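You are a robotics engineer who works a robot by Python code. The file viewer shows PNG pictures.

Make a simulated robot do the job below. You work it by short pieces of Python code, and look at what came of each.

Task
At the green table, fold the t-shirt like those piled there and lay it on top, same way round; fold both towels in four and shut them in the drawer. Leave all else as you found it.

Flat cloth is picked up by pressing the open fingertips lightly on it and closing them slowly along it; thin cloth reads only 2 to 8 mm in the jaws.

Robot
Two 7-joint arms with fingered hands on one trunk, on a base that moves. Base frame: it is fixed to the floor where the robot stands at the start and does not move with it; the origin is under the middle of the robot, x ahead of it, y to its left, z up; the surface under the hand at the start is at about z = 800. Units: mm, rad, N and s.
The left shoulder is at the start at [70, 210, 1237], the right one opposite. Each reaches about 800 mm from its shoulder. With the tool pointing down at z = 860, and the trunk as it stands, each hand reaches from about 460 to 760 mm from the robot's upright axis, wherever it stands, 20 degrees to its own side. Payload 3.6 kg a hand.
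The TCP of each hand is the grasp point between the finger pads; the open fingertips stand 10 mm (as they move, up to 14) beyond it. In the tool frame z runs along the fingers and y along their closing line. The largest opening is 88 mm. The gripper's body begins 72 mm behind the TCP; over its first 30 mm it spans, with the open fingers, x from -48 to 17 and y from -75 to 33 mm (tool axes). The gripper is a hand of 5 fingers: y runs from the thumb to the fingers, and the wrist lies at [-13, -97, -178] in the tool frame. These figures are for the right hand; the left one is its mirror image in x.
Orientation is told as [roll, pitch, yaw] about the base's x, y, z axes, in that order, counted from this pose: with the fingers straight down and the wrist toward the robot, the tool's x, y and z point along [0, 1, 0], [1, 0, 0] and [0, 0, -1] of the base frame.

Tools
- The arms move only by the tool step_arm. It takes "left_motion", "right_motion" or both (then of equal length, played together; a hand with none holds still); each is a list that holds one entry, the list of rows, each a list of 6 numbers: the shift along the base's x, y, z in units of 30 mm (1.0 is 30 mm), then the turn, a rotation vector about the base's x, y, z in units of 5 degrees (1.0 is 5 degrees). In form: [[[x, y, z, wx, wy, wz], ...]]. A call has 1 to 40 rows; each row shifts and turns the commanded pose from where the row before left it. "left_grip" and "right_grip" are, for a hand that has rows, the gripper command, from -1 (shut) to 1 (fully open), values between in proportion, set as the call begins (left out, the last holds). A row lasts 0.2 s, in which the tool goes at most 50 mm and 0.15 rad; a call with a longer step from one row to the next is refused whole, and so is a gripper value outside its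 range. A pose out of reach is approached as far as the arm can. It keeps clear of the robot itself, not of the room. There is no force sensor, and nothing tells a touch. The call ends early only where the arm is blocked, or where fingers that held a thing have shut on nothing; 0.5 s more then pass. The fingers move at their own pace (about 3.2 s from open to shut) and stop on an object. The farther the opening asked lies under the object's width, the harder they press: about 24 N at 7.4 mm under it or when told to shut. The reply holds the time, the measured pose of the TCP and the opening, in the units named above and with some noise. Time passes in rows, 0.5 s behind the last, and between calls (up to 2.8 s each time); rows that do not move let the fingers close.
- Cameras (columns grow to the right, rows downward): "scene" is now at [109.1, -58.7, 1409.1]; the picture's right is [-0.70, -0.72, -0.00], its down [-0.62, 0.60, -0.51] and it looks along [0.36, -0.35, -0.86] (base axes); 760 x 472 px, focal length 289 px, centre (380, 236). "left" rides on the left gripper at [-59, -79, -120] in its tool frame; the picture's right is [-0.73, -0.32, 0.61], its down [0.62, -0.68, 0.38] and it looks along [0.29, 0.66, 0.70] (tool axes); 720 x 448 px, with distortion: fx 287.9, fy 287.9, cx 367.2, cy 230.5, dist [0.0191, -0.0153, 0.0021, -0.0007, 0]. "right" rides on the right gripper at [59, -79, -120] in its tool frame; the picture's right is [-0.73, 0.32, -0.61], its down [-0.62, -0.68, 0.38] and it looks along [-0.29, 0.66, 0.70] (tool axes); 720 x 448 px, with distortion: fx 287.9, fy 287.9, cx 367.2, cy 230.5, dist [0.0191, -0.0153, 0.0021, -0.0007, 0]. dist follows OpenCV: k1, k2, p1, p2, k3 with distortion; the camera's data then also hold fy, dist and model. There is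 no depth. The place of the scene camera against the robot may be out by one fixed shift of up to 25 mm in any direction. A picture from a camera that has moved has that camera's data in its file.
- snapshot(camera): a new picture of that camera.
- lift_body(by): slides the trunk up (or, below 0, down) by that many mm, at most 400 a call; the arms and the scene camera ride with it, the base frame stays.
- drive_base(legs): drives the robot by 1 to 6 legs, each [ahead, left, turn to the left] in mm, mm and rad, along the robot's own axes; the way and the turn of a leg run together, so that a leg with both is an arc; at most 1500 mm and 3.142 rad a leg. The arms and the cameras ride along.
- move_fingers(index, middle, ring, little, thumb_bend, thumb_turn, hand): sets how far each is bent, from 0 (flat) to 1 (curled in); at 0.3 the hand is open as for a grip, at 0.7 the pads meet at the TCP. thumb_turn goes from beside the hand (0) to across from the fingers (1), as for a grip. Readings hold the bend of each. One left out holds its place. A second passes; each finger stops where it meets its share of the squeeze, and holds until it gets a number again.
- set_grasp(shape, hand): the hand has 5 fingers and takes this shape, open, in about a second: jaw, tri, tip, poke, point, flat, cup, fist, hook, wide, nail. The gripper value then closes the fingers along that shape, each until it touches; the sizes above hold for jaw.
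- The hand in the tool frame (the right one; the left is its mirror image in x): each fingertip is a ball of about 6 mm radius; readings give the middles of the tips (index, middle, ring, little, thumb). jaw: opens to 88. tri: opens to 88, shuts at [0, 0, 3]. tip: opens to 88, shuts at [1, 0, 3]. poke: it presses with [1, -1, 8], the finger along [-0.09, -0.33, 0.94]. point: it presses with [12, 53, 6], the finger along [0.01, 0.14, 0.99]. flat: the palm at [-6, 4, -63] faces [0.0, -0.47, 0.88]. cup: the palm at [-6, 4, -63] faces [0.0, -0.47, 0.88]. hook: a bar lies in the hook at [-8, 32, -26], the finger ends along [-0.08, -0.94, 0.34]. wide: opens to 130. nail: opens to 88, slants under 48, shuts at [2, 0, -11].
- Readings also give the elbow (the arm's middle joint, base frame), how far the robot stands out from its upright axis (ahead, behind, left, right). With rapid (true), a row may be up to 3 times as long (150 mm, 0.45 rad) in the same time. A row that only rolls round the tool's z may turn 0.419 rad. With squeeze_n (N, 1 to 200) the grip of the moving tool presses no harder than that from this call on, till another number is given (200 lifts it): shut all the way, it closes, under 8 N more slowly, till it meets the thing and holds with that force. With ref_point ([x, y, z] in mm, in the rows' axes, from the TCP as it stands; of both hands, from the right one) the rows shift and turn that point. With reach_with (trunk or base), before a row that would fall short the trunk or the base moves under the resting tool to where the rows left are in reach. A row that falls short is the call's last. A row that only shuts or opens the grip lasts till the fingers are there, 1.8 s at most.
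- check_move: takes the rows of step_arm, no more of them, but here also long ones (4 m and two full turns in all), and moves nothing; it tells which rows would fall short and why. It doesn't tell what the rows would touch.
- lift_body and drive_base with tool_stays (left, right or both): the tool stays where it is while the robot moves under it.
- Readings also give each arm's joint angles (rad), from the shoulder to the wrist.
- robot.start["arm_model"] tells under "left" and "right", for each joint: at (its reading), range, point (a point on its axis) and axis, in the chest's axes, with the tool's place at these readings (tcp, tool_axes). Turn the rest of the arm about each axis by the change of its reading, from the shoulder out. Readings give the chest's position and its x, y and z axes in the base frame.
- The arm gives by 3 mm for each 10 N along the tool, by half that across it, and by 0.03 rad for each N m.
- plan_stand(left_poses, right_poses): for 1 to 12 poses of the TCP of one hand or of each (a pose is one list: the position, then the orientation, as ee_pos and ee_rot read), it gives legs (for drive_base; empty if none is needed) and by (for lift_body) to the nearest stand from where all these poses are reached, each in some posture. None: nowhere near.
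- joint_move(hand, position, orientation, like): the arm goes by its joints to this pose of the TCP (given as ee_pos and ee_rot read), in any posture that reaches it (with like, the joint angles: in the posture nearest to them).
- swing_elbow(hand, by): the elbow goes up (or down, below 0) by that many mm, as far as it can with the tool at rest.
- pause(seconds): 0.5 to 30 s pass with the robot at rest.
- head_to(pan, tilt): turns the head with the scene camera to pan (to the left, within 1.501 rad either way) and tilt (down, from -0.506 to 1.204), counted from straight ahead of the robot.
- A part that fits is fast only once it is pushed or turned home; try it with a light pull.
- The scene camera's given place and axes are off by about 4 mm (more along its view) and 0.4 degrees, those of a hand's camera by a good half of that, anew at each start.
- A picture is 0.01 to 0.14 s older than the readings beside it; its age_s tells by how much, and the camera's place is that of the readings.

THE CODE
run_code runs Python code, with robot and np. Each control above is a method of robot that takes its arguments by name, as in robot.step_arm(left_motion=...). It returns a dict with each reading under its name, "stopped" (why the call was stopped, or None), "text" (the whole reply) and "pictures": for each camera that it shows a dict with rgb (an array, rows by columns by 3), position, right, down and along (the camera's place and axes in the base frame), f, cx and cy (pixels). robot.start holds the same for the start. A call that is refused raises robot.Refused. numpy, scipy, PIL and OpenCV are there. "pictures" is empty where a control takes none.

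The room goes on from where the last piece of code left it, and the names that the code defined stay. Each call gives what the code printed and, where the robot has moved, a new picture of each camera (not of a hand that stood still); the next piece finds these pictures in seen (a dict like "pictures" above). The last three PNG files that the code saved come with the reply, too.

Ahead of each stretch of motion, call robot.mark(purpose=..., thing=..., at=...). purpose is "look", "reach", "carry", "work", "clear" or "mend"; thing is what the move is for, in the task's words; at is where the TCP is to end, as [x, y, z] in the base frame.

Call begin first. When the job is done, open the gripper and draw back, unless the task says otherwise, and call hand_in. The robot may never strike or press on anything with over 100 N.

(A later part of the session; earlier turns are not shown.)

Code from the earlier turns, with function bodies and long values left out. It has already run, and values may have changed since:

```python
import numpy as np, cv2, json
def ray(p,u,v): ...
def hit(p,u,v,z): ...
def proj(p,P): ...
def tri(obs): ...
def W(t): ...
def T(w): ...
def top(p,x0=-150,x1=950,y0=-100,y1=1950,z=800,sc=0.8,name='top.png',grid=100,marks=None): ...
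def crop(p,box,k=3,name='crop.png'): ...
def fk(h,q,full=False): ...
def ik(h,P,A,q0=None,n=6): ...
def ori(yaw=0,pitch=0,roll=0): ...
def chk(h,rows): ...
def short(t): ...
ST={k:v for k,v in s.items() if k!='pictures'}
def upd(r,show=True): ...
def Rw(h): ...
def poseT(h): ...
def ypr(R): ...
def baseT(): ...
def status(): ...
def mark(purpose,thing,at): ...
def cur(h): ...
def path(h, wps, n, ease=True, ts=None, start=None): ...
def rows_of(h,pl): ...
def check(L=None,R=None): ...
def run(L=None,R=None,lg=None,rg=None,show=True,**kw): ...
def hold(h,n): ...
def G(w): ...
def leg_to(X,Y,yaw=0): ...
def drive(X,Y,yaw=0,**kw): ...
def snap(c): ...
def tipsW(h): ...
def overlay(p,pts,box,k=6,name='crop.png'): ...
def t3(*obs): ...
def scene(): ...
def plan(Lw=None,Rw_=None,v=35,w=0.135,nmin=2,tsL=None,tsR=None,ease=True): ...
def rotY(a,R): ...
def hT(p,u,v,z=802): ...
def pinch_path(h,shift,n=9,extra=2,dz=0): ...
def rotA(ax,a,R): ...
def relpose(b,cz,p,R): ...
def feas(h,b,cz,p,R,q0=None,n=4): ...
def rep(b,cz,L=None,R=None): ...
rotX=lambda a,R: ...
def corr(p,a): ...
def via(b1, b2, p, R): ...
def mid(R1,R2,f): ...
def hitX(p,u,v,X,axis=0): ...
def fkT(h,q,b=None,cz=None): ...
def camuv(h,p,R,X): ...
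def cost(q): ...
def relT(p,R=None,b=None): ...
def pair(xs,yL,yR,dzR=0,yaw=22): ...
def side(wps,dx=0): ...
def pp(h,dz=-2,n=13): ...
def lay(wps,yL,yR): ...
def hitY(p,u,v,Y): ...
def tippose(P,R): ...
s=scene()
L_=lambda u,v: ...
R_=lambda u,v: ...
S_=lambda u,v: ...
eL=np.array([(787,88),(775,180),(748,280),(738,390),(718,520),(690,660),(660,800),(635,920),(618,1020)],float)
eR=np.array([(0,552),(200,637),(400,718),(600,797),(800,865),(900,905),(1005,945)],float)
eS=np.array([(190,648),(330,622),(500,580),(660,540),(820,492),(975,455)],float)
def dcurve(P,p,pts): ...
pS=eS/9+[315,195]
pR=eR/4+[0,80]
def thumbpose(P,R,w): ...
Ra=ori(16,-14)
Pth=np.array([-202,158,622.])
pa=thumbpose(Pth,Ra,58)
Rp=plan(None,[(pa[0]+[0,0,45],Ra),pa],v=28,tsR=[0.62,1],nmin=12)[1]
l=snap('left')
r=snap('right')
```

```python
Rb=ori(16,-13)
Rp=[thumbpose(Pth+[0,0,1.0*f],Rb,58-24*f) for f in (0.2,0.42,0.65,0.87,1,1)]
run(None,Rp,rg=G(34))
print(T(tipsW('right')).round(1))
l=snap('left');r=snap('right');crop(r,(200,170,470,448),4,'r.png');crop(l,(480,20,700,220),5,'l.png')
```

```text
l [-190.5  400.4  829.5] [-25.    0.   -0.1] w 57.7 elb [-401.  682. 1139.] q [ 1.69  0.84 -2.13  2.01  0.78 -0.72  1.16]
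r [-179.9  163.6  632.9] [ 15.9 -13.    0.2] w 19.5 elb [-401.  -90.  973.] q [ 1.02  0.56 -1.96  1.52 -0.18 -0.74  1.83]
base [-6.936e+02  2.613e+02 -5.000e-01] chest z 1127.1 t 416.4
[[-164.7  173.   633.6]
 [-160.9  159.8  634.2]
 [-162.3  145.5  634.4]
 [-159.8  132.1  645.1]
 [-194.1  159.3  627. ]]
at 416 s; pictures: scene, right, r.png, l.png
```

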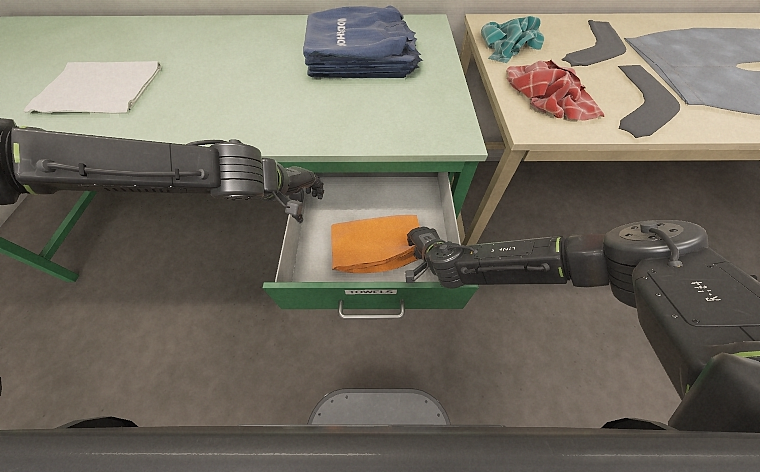

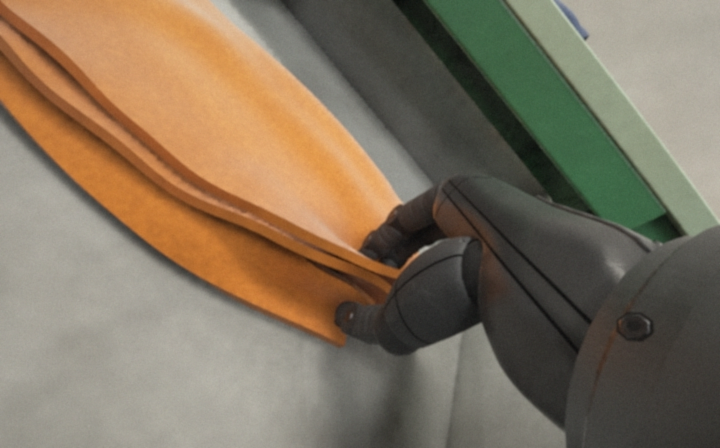

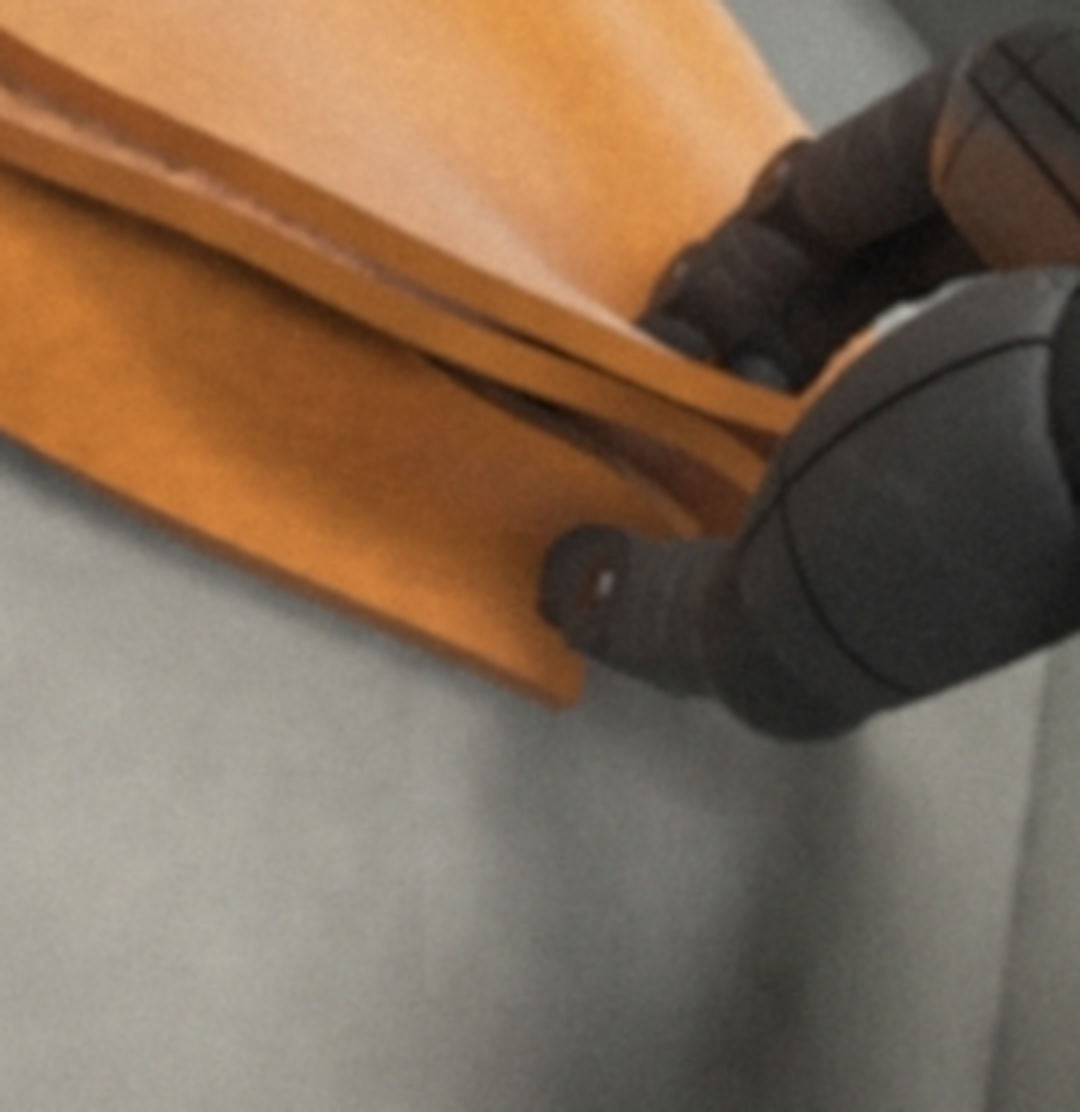

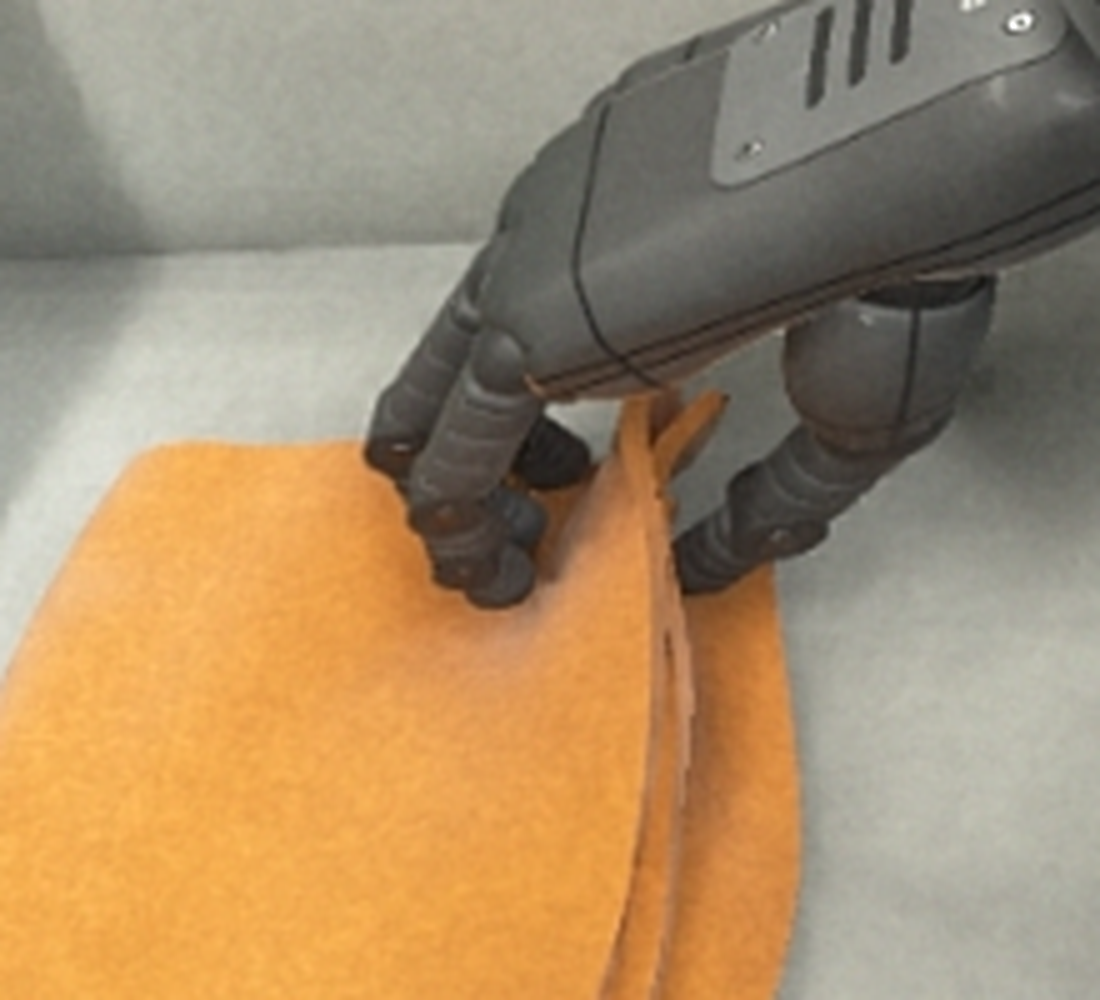

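```python
tr=np.array(ST['right_fingertips']);ft=tr[:2].mean(0);Pf=T(tipsW('right')[:2].mean(0));print(ft,Pf)
def fpose(P,R): return (np.array(P,float)-R@ft,R)
Rp=[fpose(Pf+[0,0,3.5*f-0.5],ori(16,-13+39*f)) for f in (0.08,0.22,0.4,0.58,0.75,0.9,1)]
if check(None,Rp): run(None,Rp)
print(T(tipsW('right')).round(1))
l=snap('left');r=snap('right');crop(r,(200,170,470,448),4,'r.png');crop(l,(480,20,700,220),5,'l.png')
```

```text
[-1.95 17.    2.9 ] [-162.79649057  166.42688673  633.89276303]
every row is in reach
l [-190.3  400.3  829.6] [-25.    0.   -0.1] w 57.7 elb [-402.  683. 1139.] q [ 1.7   0.84 -2.13  2.01  0.78 -0.73  1.16]
r [-176.5  163.4  646.4] [15.9 26.1  0.2] w 19.9 elb [-344.  -19. 1030.] q [ 1.29  0.3  -2.1   1.16  1.38 -0.76  0.77]
base [-6.936e+02  2.613e+02 -5.000e-01] chest z 1125.8 t 418.3
[[-165.9  170.6  637. ]
 [-162.   158.2  637.3]
 [-162.3  143.8  640.8]
 [-152.1  132.7  650.4]
 [-190.8  159.1  650.8]]
at 418 s; pictures: scene, right, r.png, l.png
```

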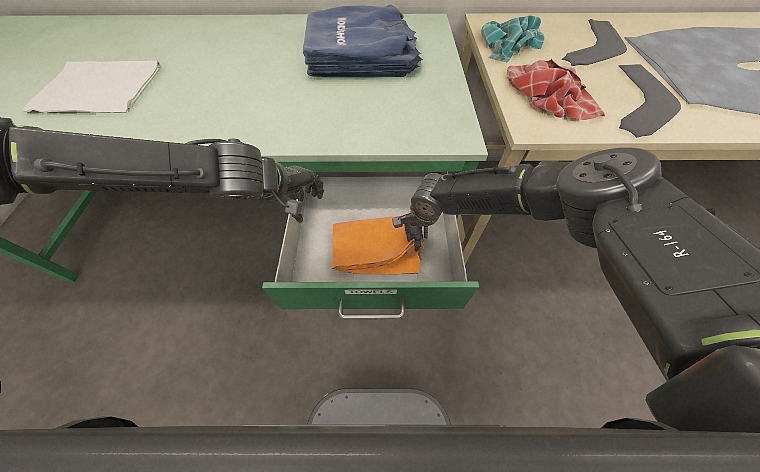

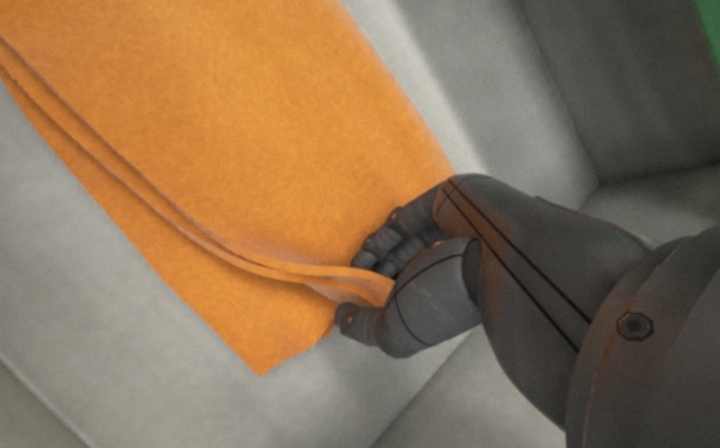

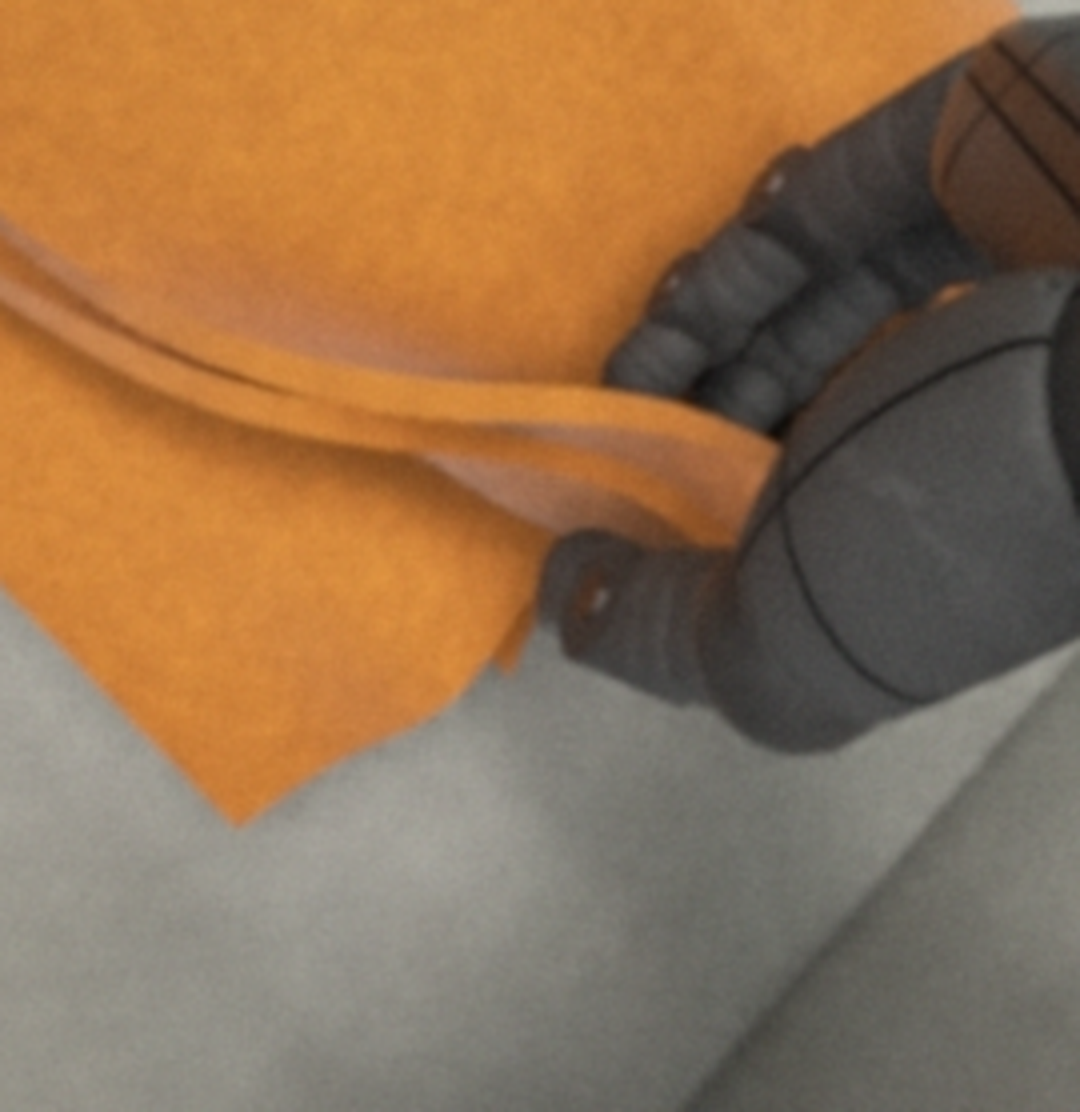

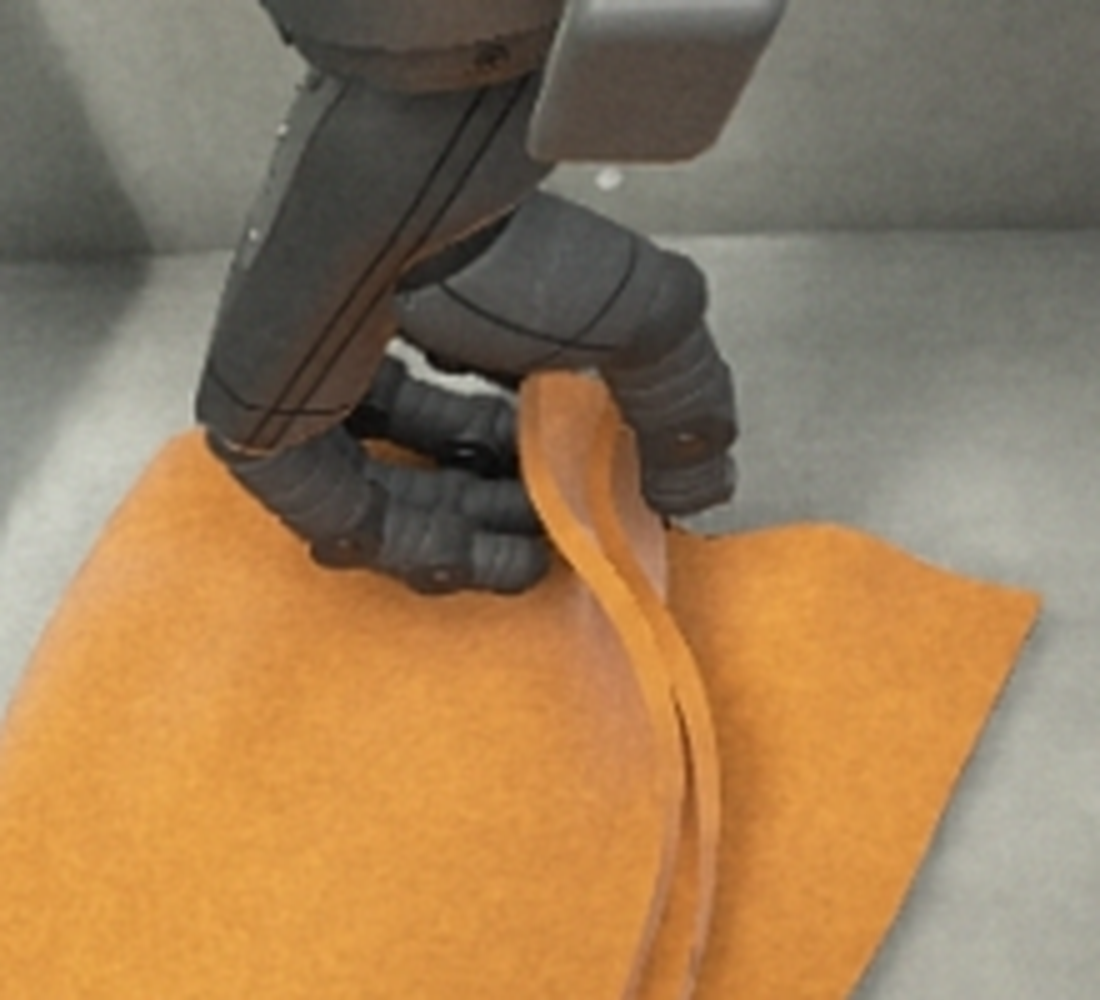

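```python
pr,Rr=cur('right')
Rp=[(pr+[1.5*min(i,4)/4,0,min(i,4)],Rr) for i in range(1,7)]
Rp+=path('right',[(pr+[8,2,35],ori(14,14)),(pr+[25,6,80],ori(12,0))],8,start=Rp[-1])
mark('mend','orange towel',Rp[-1][0])
if check(None,Rp): run(None,Rp,rg=-1)
print(T(tipsW('right')).round(1))
l=snap('left');r=snap('right');s=scene();crop(r,(0,0,470,448),2.5,'r.png');crop(l,(410,0,690,380),3.2,'l.png');crop(s,(315,195,435,290),9,'s.png')
```

```text
every row is in reach
l [-190.4  400.2  829.4] [-25.    0.   -0.1] w 57.7 elb [-401.  682. 1140.] q [ 1.69  0.84 -2.13  2.01  0.78 -0.72  1.16]
r [-152.3  169.6  726.5] [12.   0.2 -0. ] w 3.5 elb [-357.  -82. 1065.] q [ 1.4   0.52 -2.06  1.64  0.56 -0.8   1.51]
base [-6.936e+02  2.613e+02 -5.000e-01] chest z 1127.4 t 421.8
[[-144.5  178.6  722.5]
 [-143.7  163.6  723.2]
 [-145.9  147.5  726.2]
 [-140.8  135.   736.7]
 [-156.3  172.7  726.7]]
at 422 s; pictures: scene, right, r.png, l.png, s.png
```

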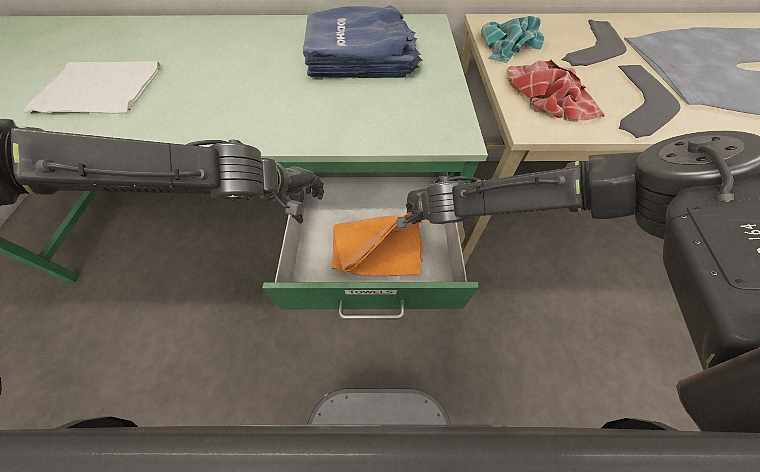

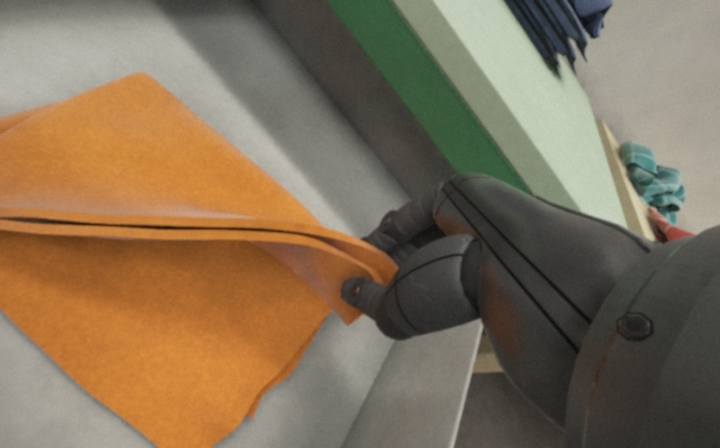

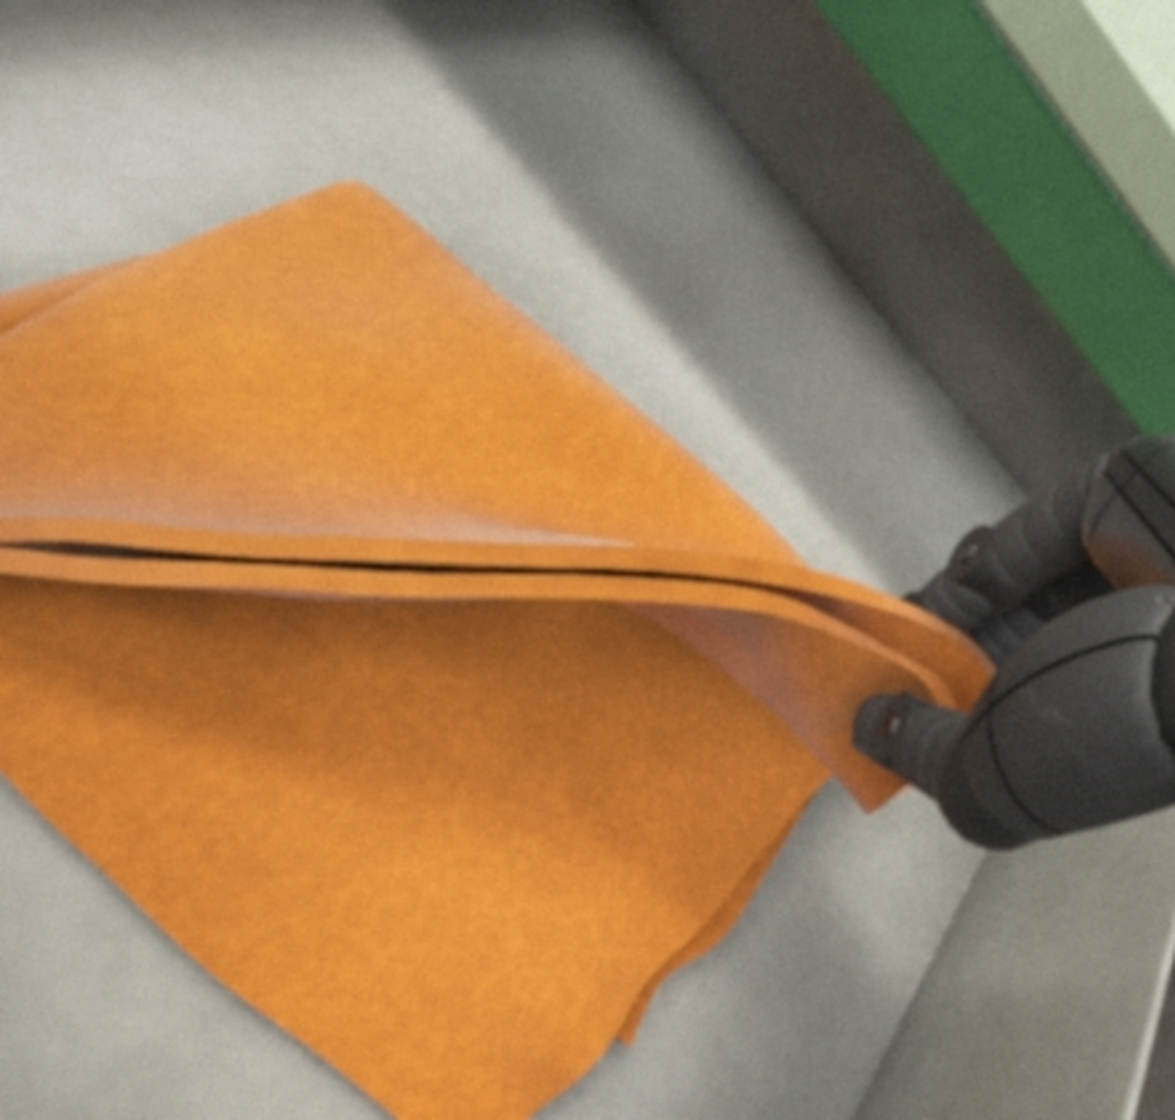

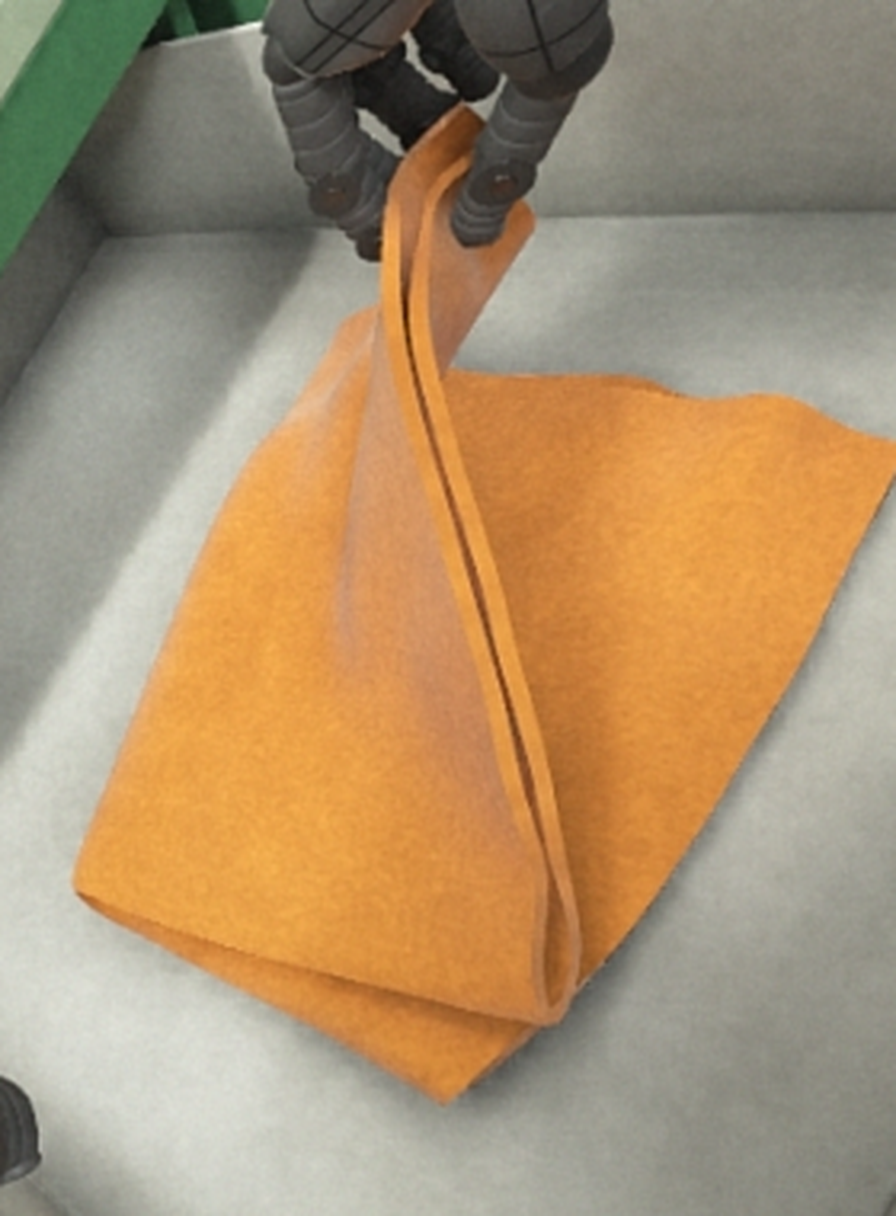

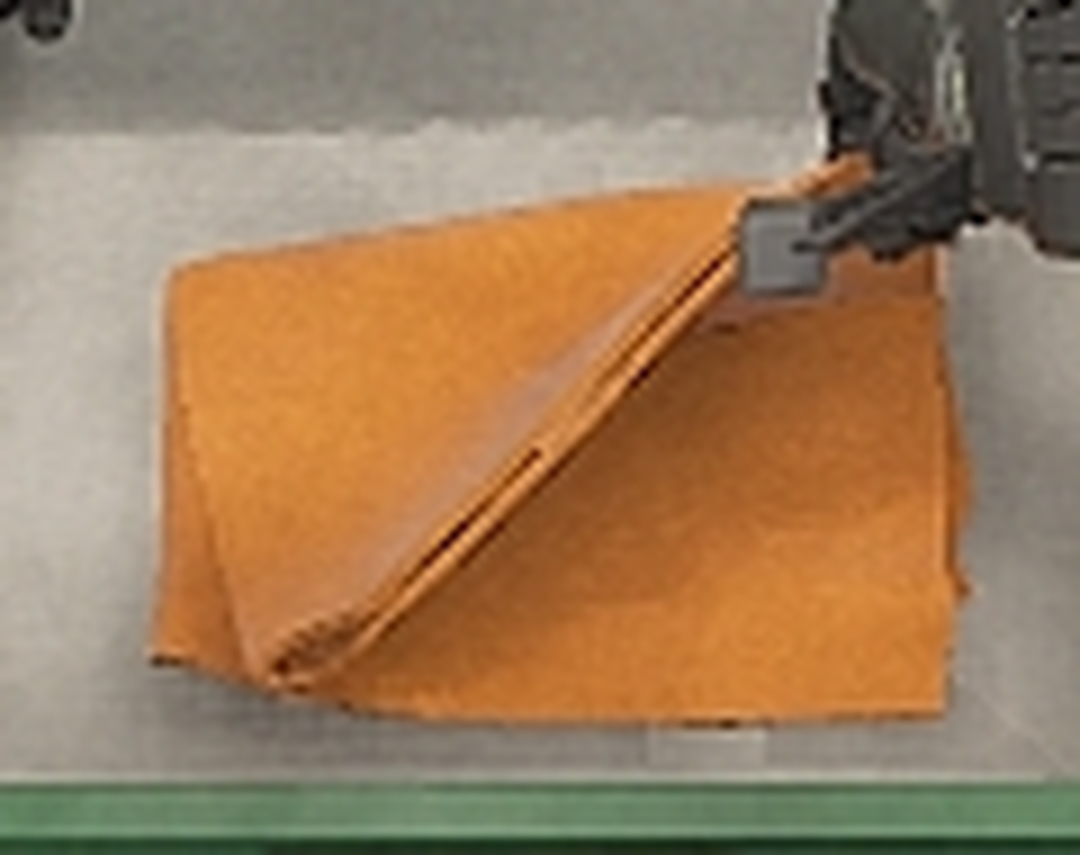

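```python
L_=lambda u,v:(l,410+u/3.2,v/3.2); S_=lambda u,v:(s,315+u/9,195+v/9)
print('top loop');t3(L_(552,1022),S_(268,686));print('bottom loop');t3(L_(445,1103),S_(150,660))
pS=np.array([(275,690),(320,680),(365,645),(450,565),(560,460),(680,330),(735,262)])/9+[315,195];pR=np.array([(0,565),(200,585),(400,590),(600,588),(750,600)])/2.5
for u,v in [(570,1000),(577,950),(562,870),(535,760),(500,620),(470,500),(435,380)]:
    zs=np.arange(620,780);a=[dcurve(hT(*L_(u,v),z),s,pS) for z in zs];b_=[dcurve(hT(*L_(u,v),z),r,pR) for z in zs]
    print(hT(*L_(u,v),zs[np.argmin(a)]).round(),round(min(a),1),hT(*L_(u,v),zs[np.argmin(b_)]).round(),round(min(b_),1))
```

```text
top loop
[-244.6  342.6  628.4] [1.4 1.4]
bottom loop
[-232.9  377.3  622.9] [0.6 0.6]
[-247.  337.  634.] 0.0 [-245.  335.  620.] 69.1
[-243.  324.  635.] 0.0 [-241.  321.  620.] 43.3
[-233.  307.  644.] 0.1 [-232.  306.  638.] 13.9
[-217.  285.  659.] 0.0 [-219.  287.  666.] 0.1
[-198.  257.  678.] 0.1 [-200.  260.  686.] 0.2
[-182.  234.  699.] 0.0 [-186.  239.  707.] 0.3
[-167.  213.  720.] 0.1 [-169.  216.  724.] 0.0
at 422 s; pictures: none, as the robot has not moved
```

```python
Ra=ori(14,-11)
Pth=np.array([-243,302,630.5])
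pa=thumbpose(Pth,Ra,46);print(pa[0])
mark('mend','orange towel',pa[0])
Lp=plan([(pa[0]+[2,12,60],ori(8,-8)),pa],None,v=28,tsL=[0.6,1],nmin=12)[0]
if check(Lp,None): run(Lp,None,lg=G(46))
print(T(tipsW('left')).round(1))
l=snap('left');r=snap('right');s=scene();crop(l,(250,170,560,448),4,'l.png');crop(r,(0,100,250,350),4,'r.png')
```

```text
[-215.45759796  308.86709209  639.07374691]
every row is in reach
l [-215.7  308.9  640.2] [13.7 -9.7  0.1] w 45.6 elb [-374.  534.  960.] q [ 1.03  0.3  -2.    1.55  0.16 -1.36  2.09]
r [-152.3  169.3  726.2] [12.   0.2 -0. ] w 3.1 elb [-357.  -82. 1065.] q [ 1.4   0.52 -2.06  1.65  0.56 -0.8   1.51]
base [-6.935e+02  2.614e+02 -5.000e-01] chest z 1126.1 t 424.9
[[-186.5  311.1  641.9]
 [-189.6  325.   642.5]
 [-193.3  338.7  645.2]
 [-196.4  350.3  655.6]
 [-243.1  301.9  632.7]]
at 425 s; pictures: scene, left, l.png, r.png
```

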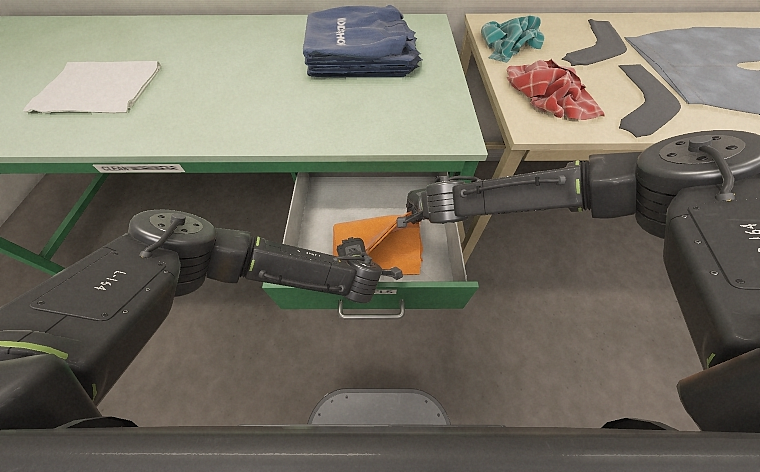

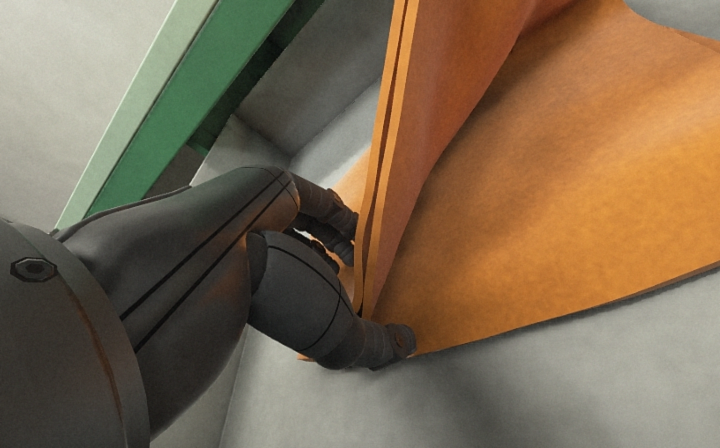

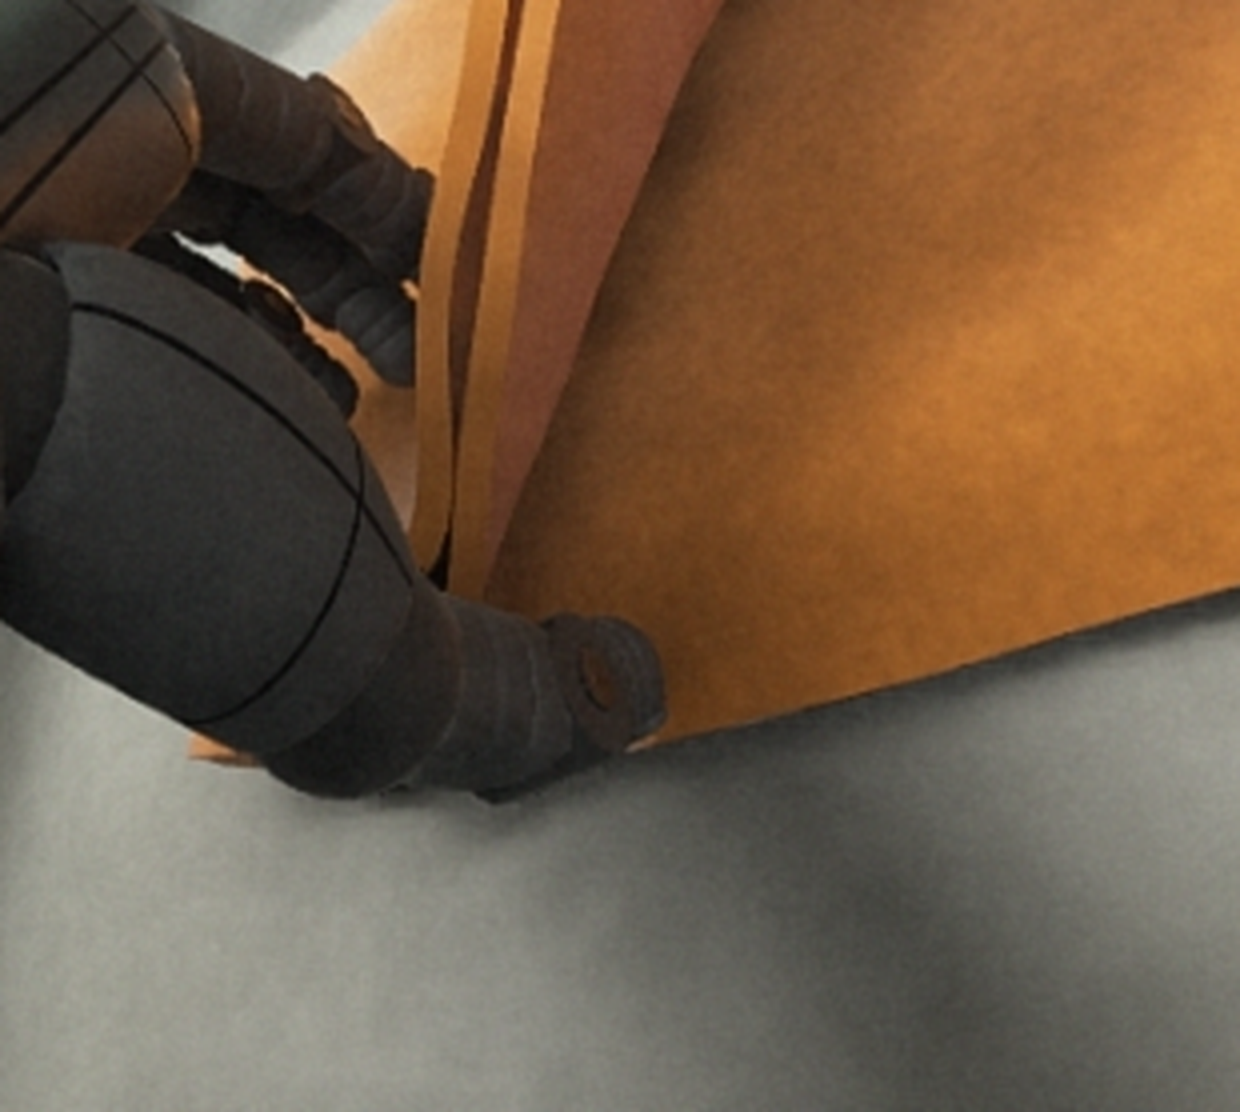

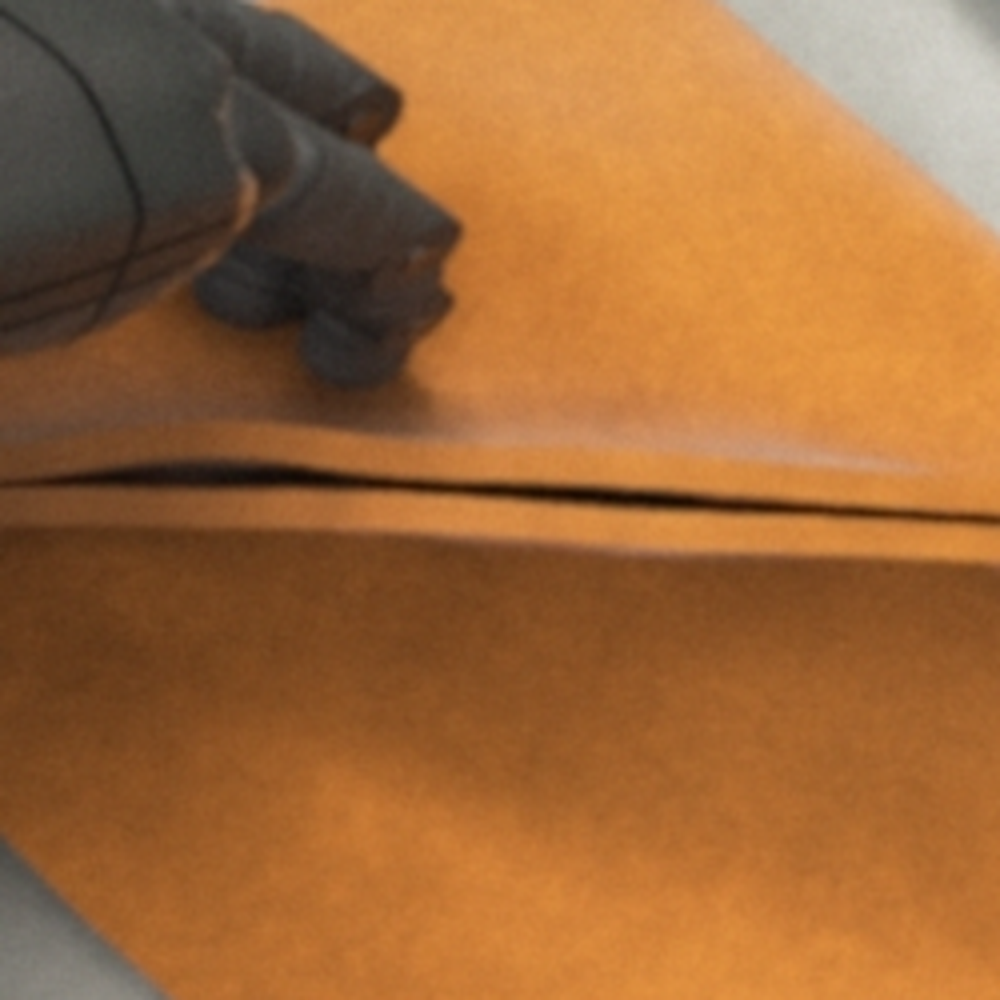

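```python
Pf=T(tipsW('left')[:2].mean(0))
def fposeL(P,R,w): return (np.array(P,float)-R@np.array([1.7,w/2+6,3.3]),R)
ws=[42,37,31,26,20,15,10,6,5,5];ps=[-8,-5,-2,2,6,10,13,14,14,14];dz=[0,0,0,0,1,1,2,3,4,5]
Lp=[fposeL(Pf+[0,0,d],ori(14,p),w) for w,p,d in zip(ws,ps,dz)]
if check(Lp,None): run(Lp,None,lg=-1)
print(T(tipsW('left')).round(1))
l=snap('left');r=snap('right');s=scene();crop(l,(250,170,560,448),4,'l.png');crop(r,(0,100,250,350),4,'r.png')
```

```text
every row is in reach
l [-195.   315.3  651. ] [14.1 13.9  0.2] w 0.0 elb [-360.  546.  990.] q [ 1.12  0.34 -1.86  1.41  0.72 -1.11  1.68]
r [-152.2  169.2  726.3] [12.   0.2 -0. ] w 3.1 elb [-357.  -82. 1065.] q [ 1.4   0.52 -2.06  1.65  0.56 -0.81  1.51]
base [-6.936e+02  2.613e+02 -5.000e-01] chest z 1126.7 t 427.4
[[-189.8  310.7  644.8]
 [-195.2  323.5  645.6]
 [-202.2  339.3  650.7]
 [-201.5  351.   660.9]
 [-205.5  312.8  649. ]]
at 427 s; pictures: scene, left, l.png, r.png
```

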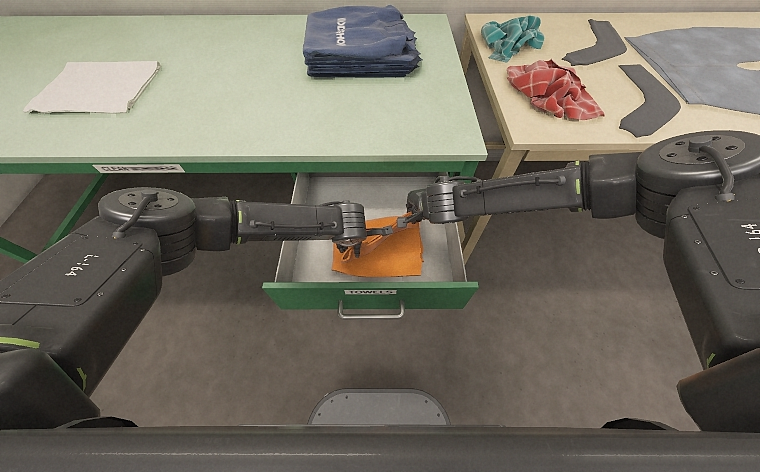

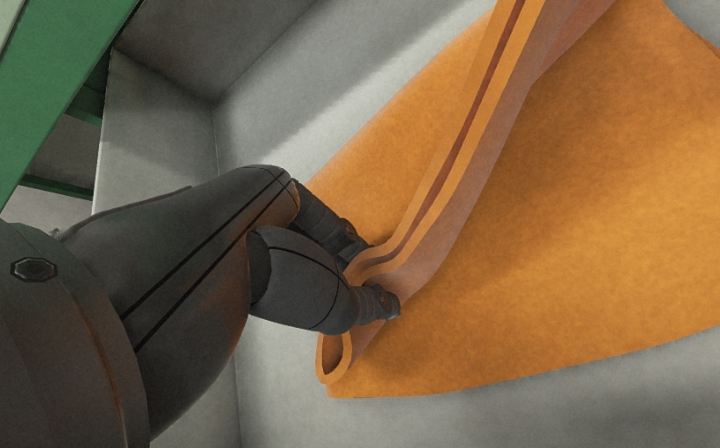

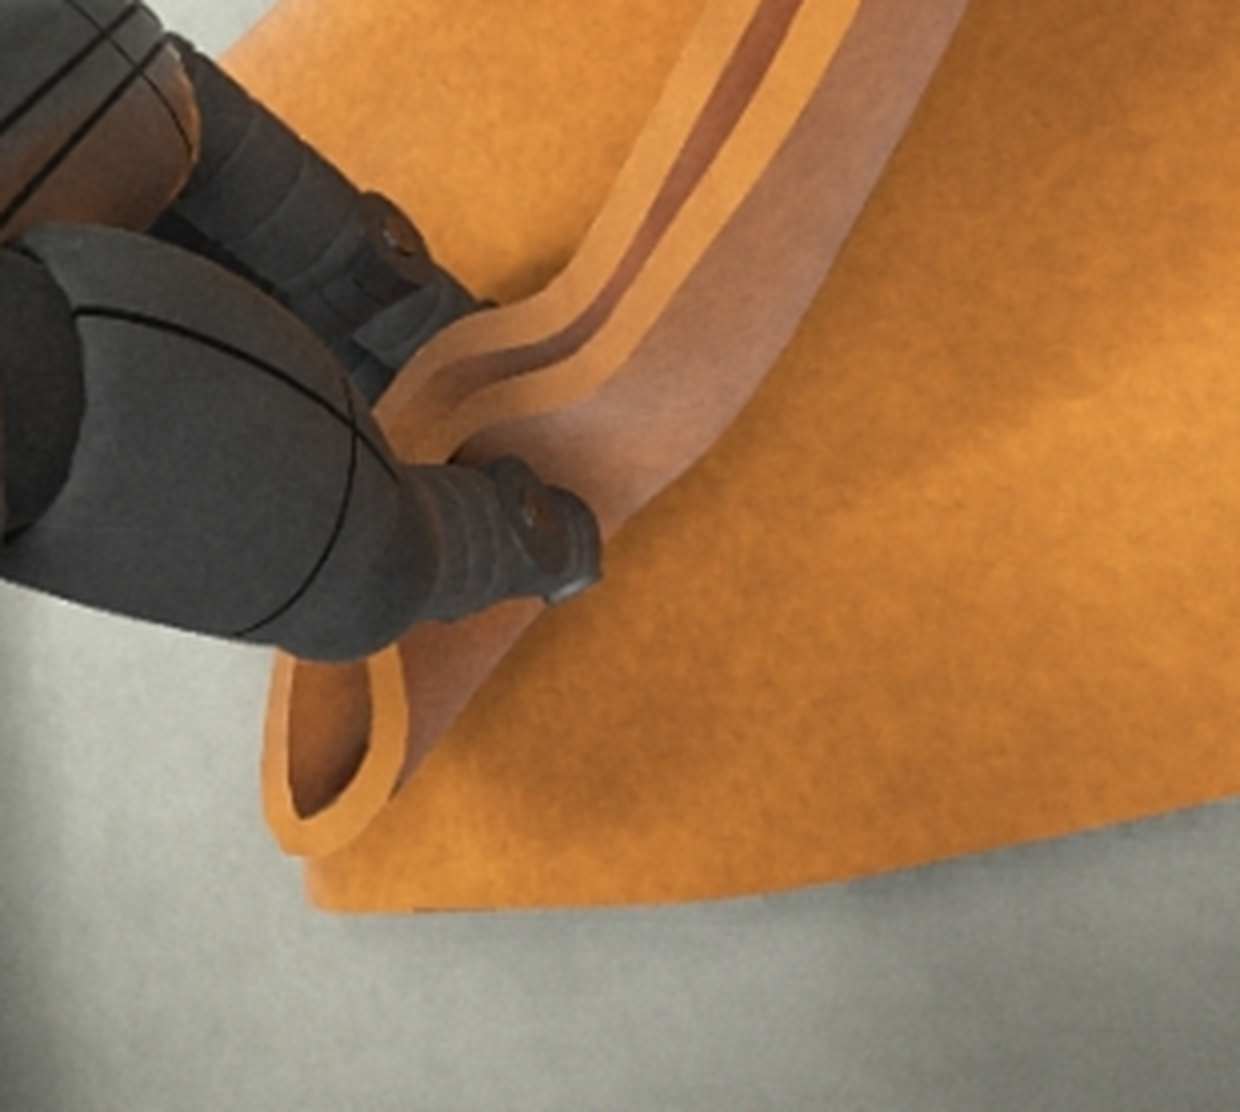

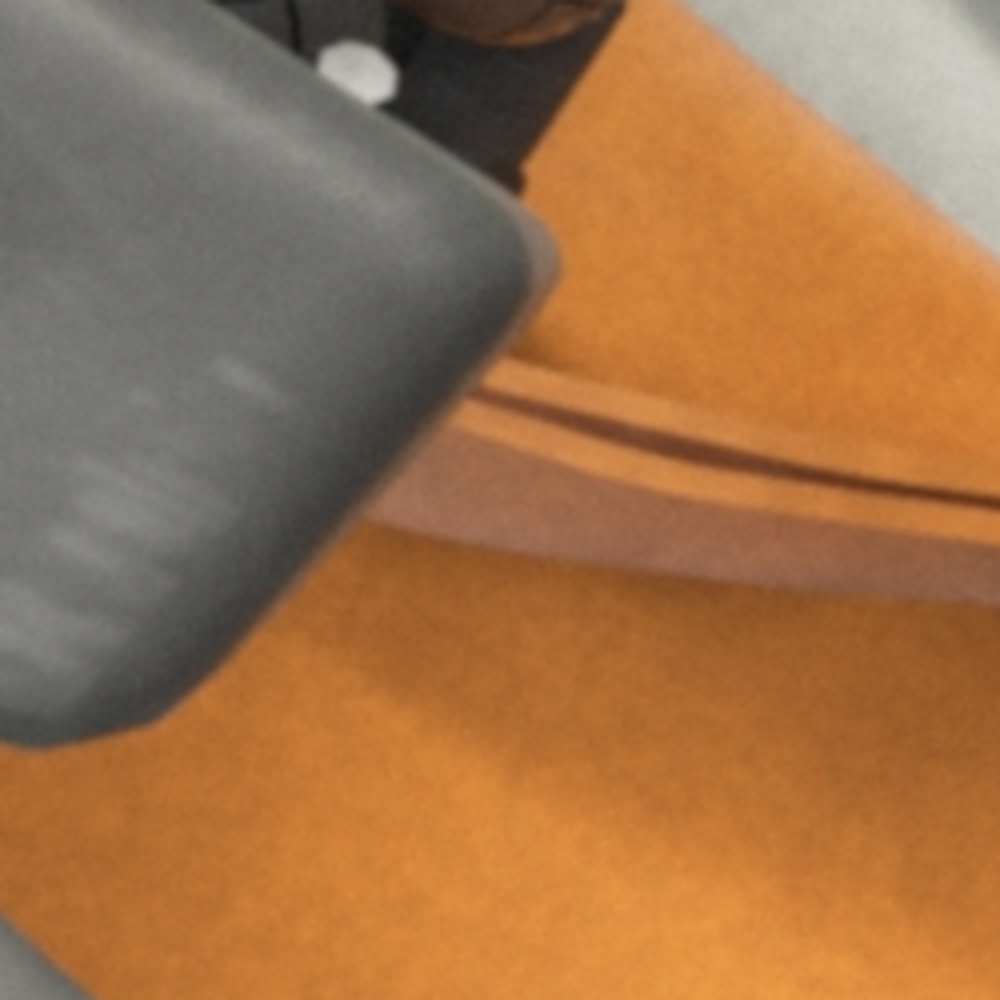

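```python
mark('mend','orange towel',[-240,350,915])
Lw=[([-175,335,715],ori(6,4)),([-175,350,800],ori(-2,-5)),([-240,352,915],ori(-4,-12))]
Rw_=[([-158,172,748],ori(10,-2)),([-175,177,803],ori(6,-6)),([-240,179,915],ori(4,-12))]
ts=[0.28,0.58,1]
Lp,Rp=plan(Lw,Rw_,v=25,tsL=ts,tsR=ts);print([int(np.linalg.norm(a[0]-b_[0])) for a,b_ in zip(Lp,Rp)])
if check(Lp,Rp): run(Lp,Rp)
l=snap('left');r=snap('right');s=scene();crop(s,(290,150,460,300),6,'s.png')
```

```text
[166, 166, 165, 166, 166, 168, 170, 172, 173, 173, 173, 173, 173, 173, 173, 173]
every row is in reach
l [-240.   352.7  913.8] [ -4.2 -11.9  -0. ] w 0.0 elb [-380.  653. 1161.] q [ 1.76  0.72 -2.    2.38  0.57 -1.38  1.82]
r [-239.9  177.9  914. ] [  4.2 -12.   -0.1] w 2.3 elb [-374. -112. 1187.] q [ 1.86  0.63 -2.09  2.36  0.6  -1.33  1.91]
base [-6.936e+02  2.613e+02 -5.000e-01] chest z 1126.4 t 431.4
at 431 s; pictures: scene, right, left, s.png
```

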